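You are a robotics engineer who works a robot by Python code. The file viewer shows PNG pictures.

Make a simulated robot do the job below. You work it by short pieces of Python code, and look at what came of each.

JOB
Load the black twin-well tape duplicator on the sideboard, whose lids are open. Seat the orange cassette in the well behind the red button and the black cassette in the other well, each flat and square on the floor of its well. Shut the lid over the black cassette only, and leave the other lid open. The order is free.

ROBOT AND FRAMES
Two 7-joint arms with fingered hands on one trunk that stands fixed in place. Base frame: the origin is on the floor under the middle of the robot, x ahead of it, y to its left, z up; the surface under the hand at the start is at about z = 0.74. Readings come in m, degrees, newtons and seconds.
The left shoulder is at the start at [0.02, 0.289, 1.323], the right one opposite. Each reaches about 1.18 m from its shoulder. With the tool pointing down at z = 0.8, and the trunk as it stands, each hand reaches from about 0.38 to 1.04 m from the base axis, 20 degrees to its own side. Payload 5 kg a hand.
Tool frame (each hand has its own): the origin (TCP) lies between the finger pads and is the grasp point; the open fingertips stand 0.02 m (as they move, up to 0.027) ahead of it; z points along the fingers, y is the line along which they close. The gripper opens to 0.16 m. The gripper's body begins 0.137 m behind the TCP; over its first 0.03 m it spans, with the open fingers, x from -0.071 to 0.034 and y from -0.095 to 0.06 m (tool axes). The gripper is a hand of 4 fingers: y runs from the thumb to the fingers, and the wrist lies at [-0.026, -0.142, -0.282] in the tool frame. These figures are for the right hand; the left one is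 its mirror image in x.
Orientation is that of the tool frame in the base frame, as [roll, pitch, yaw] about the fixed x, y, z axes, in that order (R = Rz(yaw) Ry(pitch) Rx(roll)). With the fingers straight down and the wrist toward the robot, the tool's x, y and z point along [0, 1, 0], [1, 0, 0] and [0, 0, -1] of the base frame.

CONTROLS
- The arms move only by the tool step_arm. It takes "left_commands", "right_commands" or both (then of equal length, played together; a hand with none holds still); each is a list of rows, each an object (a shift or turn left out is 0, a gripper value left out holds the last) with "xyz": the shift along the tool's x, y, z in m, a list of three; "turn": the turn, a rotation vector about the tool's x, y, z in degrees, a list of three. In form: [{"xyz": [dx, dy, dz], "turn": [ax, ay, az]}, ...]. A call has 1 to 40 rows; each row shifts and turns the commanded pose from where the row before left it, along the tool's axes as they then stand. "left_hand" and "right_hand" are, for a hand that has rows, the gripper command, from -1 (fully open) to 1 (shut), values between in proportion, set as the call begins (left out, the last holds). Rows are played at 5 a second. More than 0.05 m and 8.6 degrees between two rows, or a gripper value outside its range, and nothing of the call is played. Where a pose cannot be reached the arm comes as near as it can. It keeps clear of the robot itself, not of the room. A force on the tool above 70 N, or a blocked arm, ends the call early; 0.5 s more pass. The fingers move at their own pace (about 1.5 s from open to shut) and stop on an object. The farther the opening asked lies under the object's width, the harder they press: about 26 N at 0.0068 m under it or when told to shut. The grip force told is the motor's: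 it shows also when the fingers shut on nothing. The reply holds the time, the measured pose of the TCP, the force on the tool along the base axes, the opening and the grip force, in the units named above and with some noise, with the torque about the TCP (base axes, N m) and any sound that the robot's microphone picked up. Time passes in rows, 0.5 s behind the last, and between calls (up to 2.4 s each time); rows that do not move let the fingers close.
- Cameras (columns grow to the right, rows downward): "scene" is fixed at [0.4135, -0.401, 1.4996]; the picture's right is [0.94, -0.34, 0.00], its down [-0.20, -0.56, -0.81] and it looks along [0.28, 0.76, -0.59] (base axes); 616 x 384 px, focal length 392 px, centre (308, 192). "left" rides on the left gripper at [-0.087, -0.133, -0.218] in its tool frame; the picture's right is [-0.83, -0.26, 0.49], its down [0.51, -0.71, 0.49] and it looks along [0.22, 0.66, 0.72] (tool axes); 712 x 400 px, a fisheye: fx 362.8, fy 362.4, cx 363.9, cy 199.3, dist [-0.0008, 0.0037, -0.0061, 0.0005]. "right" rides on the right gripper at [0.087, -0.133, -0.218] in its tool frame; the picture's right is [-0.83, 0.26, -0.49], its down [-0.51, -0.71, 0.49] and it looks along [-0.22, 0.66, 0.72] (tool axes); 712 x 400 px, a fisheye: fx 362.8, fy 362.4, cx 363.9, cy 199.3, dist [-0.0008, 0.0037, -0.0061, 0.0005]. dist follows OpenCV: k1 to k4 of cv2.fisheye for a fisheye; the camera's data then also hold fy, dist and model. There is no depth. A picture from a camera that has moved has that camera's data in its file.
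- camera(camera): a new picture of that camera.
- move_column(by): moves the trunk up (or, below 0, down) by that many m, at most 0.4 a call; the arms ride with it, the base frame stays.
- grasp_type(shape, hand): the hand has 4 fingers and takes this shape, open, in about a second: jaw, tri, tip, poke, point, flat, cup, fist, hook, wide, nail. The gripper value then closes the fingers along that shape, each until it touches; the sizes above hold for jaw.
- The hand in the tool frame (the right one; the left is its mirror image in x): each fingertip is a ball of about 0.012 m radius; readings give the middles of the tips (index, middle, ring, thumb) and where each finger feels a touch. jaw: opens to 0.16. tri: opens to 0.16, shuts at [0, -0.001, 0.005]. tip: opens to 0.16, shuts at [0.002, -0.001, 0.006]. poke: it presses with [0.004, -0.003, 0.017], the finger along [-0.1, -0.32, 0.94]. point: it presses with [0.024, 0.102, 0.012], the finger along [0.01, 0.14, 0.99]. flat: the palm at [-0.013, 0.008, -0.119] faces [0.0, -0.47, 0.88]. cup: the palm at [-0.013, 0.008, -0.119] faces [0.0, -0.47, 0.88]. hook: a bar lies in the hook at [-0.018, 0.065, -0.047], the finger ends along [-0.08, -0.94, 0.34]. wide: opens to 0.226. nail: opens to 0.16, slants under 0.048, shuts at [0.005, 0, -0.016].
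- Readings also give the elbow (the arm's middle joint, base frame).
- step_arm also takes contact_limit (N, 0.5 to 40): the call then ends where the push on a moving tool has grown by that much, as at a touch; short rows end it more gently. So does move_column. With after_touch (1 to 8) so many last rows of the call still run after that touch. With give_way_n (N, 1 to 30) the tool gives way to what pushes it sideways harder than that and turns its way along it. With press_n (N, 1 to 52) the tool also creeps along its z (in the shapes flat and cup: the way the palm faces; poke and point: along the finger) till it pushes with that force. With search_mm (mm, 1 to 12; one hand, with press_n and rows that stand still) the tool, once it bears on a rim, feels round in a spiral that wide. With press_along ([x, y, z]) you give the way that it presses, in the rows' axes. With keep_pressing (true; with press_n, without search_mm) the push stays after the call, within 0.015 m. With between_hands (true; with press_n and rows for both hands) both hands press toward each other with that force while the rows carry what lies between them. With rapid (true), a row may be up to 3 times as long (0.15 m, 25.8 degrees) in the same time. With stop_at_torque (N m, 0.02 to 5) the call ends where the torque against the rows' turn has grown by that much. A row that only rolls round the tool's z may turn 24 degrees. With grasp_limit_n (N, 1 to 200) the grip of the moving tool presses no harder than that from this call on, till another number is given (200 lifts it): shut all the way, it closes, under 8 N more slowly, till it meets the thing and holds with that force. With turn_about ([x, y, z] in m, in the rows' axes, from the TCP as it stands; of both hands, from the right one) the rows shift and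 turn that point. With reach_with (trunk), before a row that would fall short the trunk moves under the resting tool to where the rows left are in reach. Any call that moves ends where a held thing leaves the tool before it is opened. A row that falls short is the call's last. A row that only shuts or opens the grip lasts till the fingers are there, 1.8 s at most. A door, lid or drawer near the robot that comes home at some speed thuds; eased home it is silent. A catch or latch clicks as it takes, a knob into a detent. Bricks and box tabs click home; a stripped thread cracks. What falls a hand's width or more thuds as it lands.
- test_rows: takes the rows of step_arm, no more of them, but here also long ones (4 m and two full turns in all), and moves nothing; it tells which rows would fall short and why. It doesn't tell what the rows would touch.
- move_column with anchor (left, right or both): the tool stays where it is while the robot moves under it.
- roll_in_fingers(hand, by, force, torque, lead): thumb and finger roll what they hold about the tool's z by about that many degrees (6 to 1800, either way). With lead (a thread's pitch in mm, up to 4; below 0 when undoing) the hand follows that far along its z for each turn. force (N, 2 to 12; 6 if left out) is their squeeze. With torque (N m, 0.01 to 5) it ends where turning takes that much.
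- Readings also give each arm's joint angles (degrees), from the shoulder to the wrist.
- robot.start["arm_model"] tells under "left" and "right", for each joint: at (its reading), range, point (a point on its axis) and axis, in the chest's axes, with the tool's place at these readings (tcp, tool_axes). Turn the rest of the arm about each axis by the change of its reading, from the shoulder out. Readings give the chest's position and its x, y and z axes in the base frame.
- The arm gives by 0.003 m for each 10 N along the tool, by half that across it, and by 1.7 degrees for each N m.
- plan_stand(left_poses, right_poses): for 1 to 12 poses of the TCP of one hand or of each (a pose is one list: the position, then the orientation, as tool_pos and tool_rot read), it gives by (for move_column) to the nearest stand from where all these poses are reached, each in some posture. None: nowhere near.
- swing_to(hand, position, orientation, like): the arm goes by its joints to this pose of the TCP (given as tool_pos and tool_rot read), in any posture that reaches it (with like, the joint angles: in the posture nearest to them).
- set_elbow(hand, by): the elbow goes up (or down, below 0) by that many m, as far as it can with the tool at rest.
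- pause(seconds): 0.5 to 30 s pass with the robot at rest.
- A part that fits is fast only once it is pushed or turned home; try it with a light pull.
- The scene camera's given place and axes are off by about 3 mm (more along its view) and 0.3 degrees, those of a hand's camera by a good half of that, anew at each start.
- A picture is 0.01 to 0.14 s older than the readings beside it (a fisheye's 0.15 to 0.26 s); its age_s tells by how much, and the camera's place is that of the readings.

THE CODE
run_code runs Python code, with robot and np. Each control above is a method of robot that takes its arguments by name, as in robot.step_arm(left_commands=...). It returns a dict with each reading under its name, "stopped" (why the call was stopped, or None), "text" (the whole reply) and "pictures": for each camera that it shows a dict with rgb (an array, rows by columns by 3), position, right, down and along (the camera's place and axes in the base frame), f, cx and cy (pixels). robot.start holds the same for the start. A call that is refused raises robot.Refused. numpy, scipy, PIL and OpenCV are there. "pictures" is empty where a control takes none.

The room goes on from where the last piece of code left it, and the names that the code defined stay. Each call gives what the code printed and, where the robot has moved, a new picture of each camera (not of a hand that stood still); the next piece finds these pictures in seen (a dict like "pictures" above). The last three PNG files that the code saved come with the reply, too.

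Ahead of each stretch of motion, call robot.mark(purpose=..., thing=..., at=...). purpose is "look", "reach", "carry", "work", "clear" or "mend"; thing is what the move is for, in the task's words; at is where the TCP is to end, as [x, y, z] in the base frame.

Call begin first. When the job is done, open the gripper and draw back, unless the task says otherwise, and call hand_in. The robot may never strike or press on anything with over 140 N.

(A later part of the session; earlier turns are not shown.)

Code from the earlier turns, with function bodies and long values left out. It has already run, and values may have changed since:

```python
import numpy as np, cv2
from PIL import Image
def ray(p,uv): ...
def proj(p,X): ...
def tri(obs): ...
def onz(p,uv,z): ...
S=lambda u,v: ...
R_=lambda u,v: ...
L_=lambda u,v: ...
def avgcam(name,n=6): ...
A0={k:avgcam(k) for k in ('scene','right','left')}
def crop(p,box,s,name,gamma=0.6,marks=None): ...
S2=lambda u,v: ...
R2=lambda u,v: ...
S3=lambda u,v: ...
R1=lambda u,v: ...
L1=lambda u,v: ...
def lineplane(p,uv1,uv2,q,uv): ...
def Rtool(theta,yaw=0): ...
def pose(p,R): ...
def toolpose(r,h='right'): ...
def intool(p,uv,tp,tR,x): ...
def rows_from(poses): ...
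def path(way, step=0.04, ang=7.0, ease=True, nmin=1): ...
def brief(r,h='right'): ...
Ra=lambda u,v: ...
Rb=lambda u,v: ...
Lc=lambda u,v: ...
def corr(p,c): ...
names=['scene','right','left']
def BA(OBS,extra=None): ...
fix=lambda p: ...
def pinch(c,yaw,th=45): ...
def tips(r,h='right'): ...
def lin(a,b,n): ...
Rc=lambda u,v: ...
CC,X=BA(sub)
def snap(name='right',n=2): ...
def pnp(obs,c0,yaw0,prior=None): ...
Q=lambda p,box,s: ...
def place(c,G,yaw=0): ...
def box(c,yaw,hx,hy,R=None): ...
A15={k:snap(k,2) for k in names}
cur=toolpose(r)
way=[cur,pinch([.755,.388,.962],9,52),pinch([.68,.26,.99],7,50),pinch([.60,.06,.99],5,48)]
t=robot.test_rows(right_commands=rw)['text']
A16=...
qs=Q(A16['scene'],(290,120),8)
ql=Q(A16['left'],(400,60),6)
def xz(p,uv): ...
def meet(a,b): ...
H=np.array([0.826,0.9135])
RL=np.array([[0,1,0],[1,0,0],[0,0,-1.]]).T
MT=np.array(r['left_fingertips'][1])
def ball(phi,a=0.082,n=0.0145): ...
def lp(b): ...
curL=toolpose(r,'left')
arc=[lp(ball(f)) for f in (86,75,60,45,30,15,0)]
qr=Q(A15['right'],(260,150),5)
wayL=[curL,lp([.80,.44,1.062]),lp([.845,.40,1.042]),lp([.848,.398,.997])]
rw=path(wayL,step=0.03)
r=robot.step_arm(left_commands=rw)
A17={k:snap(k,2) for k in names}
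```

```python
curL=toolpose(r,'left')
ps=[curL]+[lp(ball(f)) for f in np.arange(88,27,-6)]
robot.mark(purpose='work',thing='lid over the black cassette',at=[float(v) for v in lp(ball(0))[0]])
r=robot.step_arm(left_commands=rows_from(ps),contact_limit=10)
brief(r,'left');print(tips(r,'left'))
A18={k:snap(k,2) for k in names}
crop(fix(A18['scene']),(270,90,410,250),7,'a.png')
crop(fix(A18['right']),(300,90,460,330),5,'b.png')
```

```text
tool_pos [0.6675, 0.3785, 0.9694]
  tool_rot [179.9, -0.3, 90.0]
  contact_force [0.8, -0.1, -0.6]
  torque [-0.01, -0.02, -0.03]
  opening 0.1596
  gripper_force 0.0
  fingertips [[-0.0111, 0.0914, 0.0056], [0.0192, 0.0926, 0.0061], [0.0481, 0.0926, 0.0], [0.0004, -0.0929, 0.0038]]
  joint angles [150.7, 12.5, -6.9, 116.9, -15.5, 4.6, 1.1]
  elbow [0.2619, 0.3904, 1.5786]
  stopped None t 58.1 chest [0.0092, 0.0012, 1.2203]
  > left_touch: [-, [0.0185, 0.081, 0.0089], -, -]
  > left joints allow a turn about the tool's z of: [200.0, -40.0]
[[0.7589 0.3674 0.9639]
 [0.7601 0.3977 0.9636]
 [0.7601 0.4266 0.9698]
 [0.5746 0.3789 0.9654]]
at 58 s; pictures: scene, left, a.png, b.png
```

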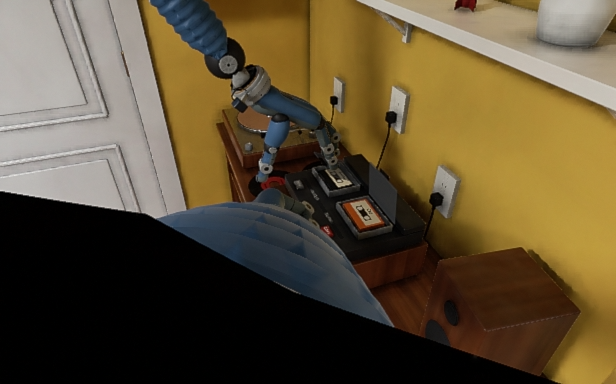

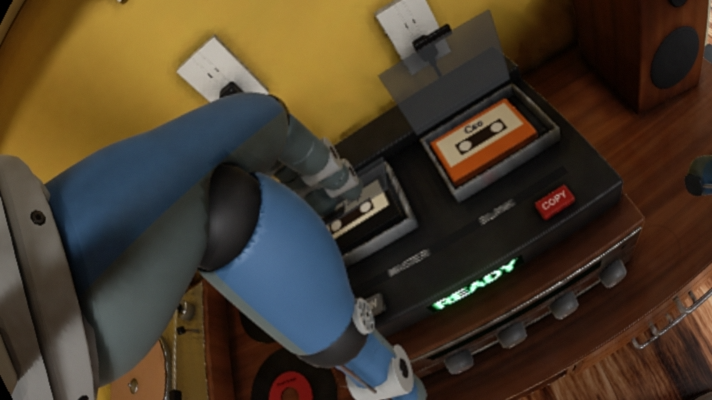

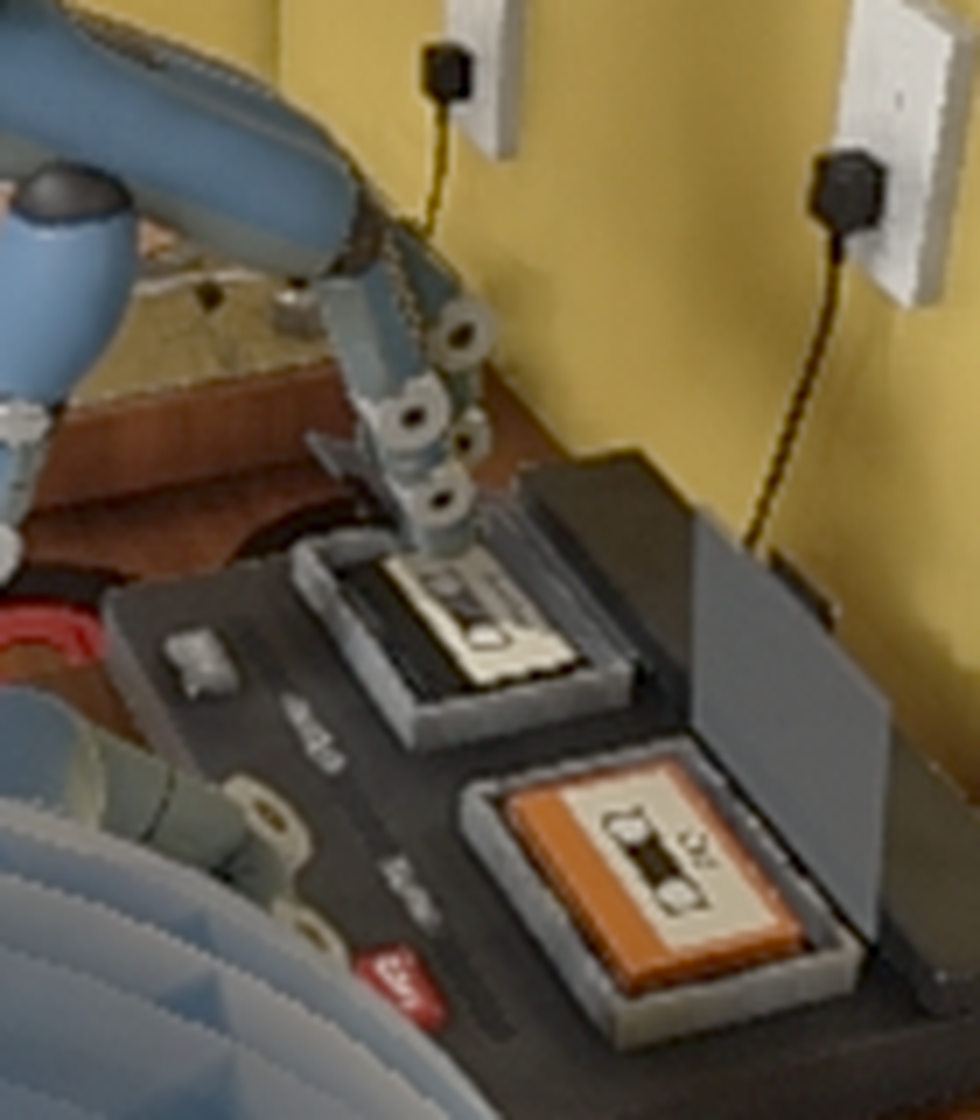

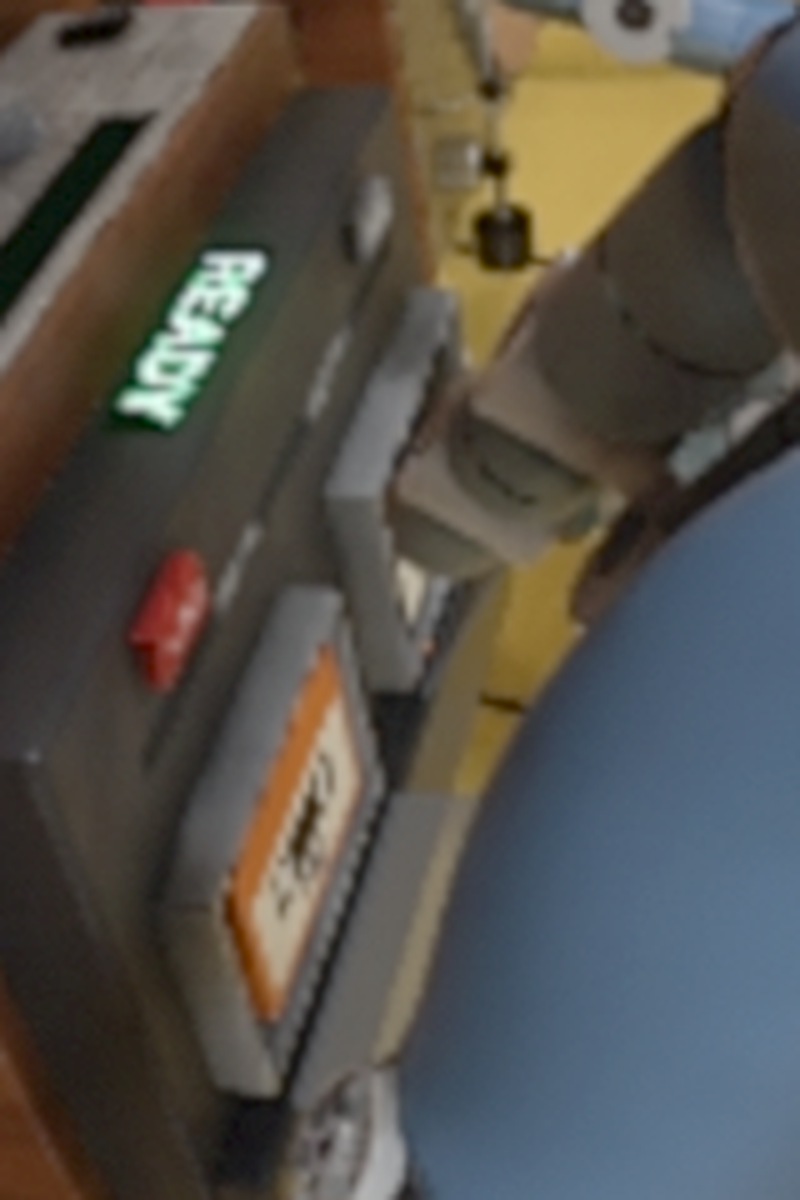

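```python
curL=toolpose(r,'left')
ps=[curL]+[lp(ball(f,a=0.078)) for f in (23,18,13,9,6,4,2)]
e=ball(2,a=0.078)
ps+=[lp(e+[0,0,-0.002*i]) for i in range(1,8)]
r=robot.step_arm(left_commands=rows_from(ps),contact_limit=6)
brief(r,'left');print(tips(r,'left'))
A19={k:snap(k,2) for k in names}
crop(fix(A19['scene']),(290,130,400,230),9,'a.png')
crop(fix(A19['left']),(290,100,480,290),5,'b.png')
crop(fix(A19['right']),(340,130,420,260),8,'c.png')
```

```text
tool_pos [0.6562, 0.3819, 0.9312]
  tool_rot [179.5, 0.0, 90.1]
  contact_force [-1.3, -0.3, 1.2]
  torque [0.0, -0.13, 0.07]
  opening 0.16
  gripper_force 0.1
  fingertips [[-0.0111, 0.0914, 0.0056], [0.0185, 0.0926, 0.0055], [0.0481, 0.0926, 0.0], [0.0004, -0.0929, 0.0038]]
  joint angles [147.2, 13.1, -7.6, 118.9, -15.6, 10.6, 0.5]
  elbow [0.2832, 0.3955, 1.5647]
  stopped stopped in row 13 (left hand): the force on the tool changed by as much as was asked; the commanded pose now lies on the row's line, as far along as the tool got t 61.5 chest [0.0091, 0.0013, 1.2203]
  > left_touch: [-, [0.0134, 0.0969, 0.0211], -, -]
  > left joints allow a turn about the tool's z of: [200.0, -40.0]
  > heard: thud
  > stopped in row 13 (left hand): the force on the tool changed by as much as was asked; the commanded pose now lies on the row's line, as far along as the tool got
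[[0.7477 0.371  0.9264]
 [0.7488 0.4006 0.9265]
 [0.7487 0.4302 0.932 ]
 [0.5633 0.3821 0.9266]]
at 62 s; pictures: scene, left, a.png, b.png, c.png
```

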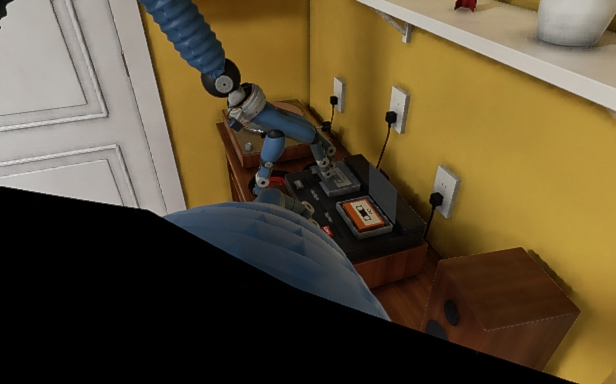

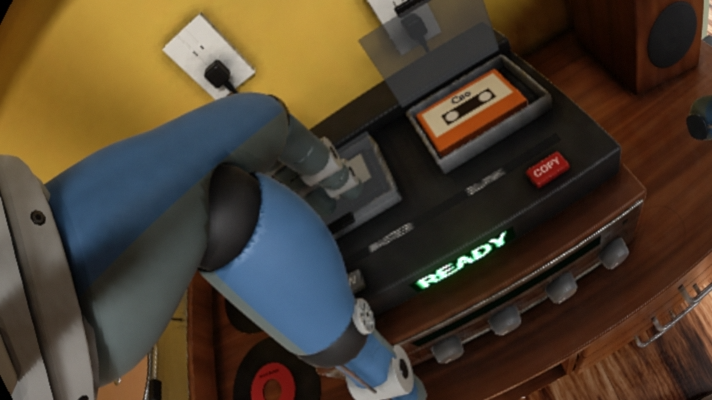

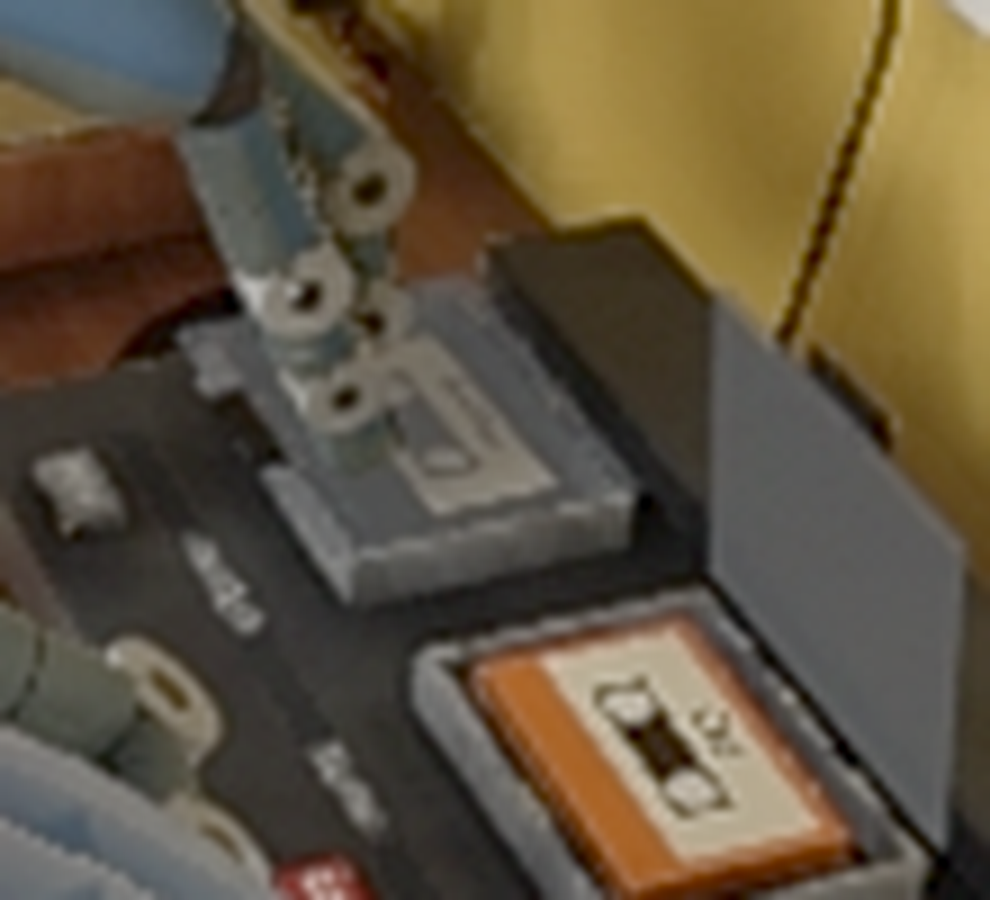

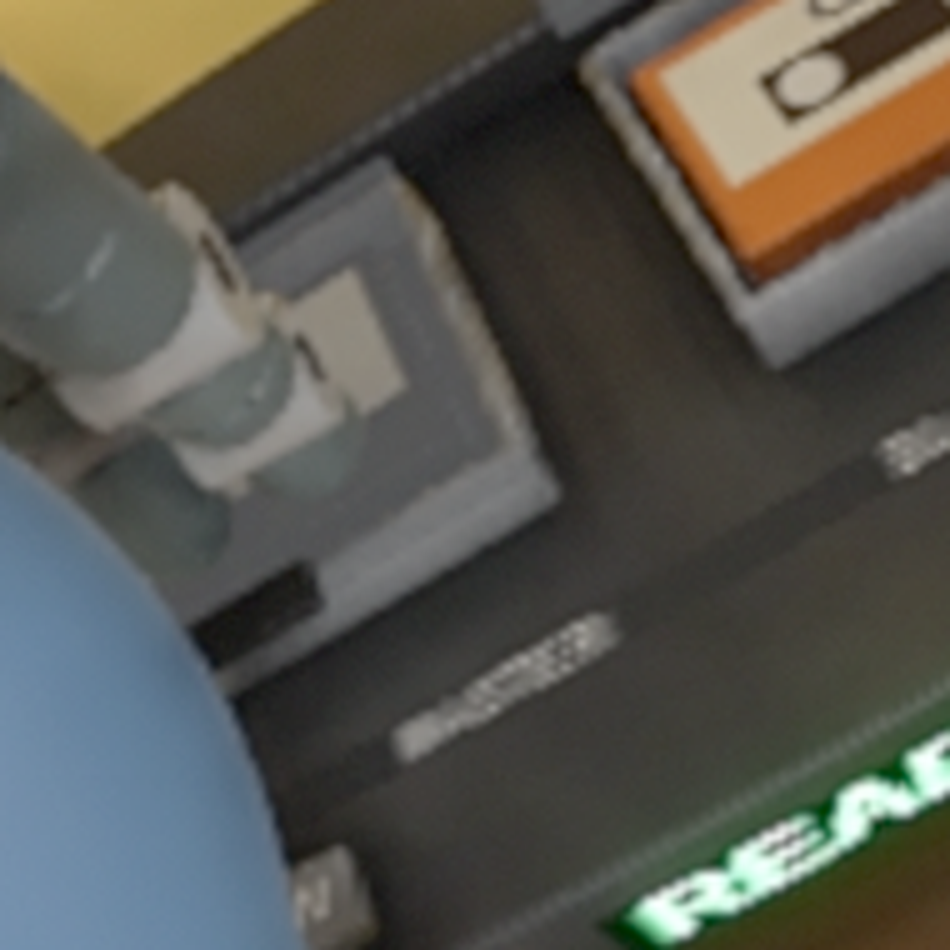

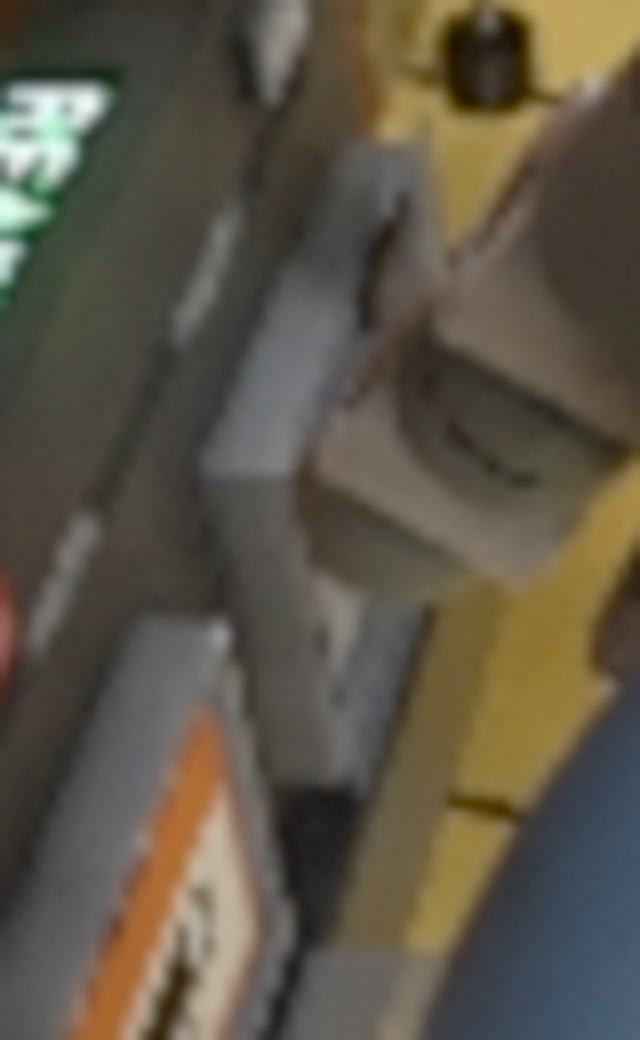

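```python
curL=toolpose(r,'left')
wayL=[curL,(np.array([.652,.386,.975]),RL),(np.array([.61,.47,1.07]),RL)]
robot.mark(purpose='clear',thing='lid over the black cassette',at=[.61,.47,1.07])
r=robot.step_arm(left_commands=path(wayL,step=0.035))
brief(r,'left')
A20={k:snap(k,3) for k in names}
crop(fix(A20['scene']),(290,130,410,250),8,'a.png')
crop(fix(A20['left']),(340,40,660,290),4,'b.png')
```

```text
tool_pos [0.6111, 0.4697, 1.069]
  tool_rot [-179.5, 0.4, 90.0]
  contact_force [0.3, 0.3, 0.3]
  torque [0.01, 0.01, 0.0]
  opening 0.1594
  gripper_force 0.1
  fingertips [[-0.0111, 0.0914, 0.0056], [0.0191, 0.0922, 0.0061], [0.0481, 0.0926, 0.0], [0.0004, -0.0929, 0.0038]]
  joint angles [167.9, 23.0, -14.0, 117.4, -20.7, -10.6, -5.9]
  elbow [0.1388, 0.47, 1.608]
  stopped None t 63.7 chest [0.0061, 0.003, 1.221]
  > left joints allow a turn about the tool's z of: [190.0, -210.0]
at 64 s; pictures: scene, left, a.png, b.png
```

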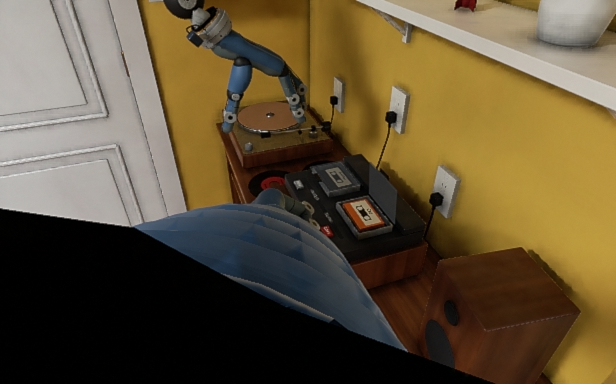

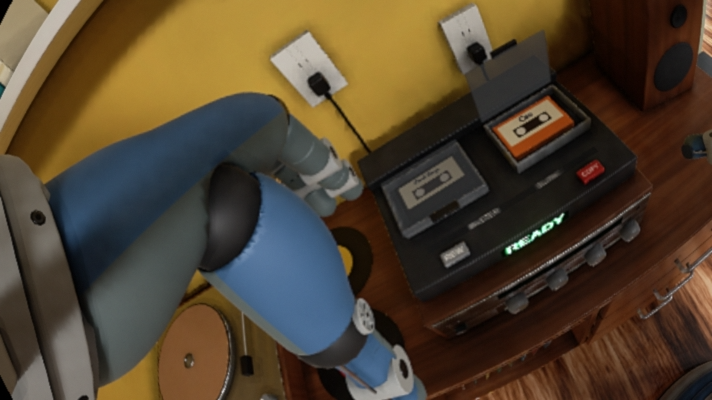

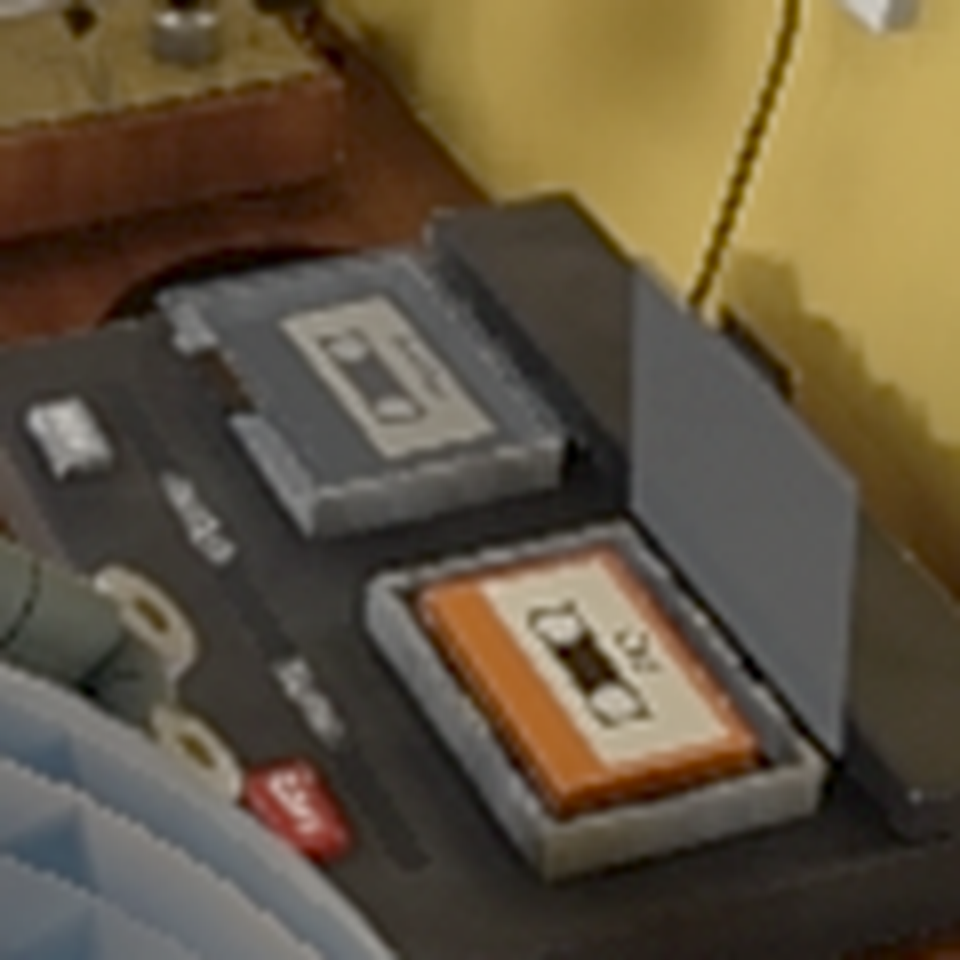

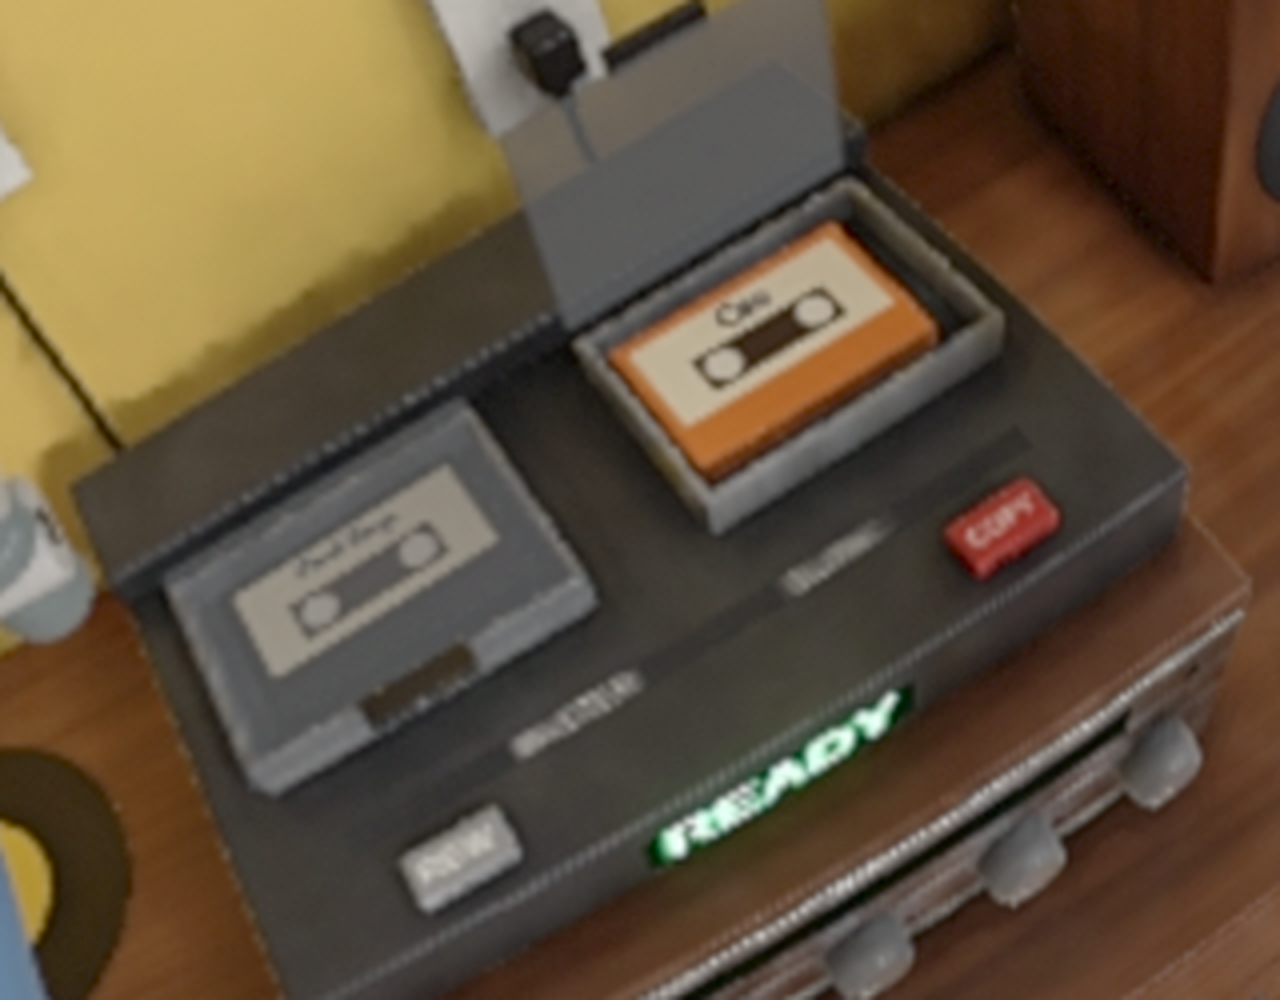

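Request:
hand_in()

```text
Handed in.
```

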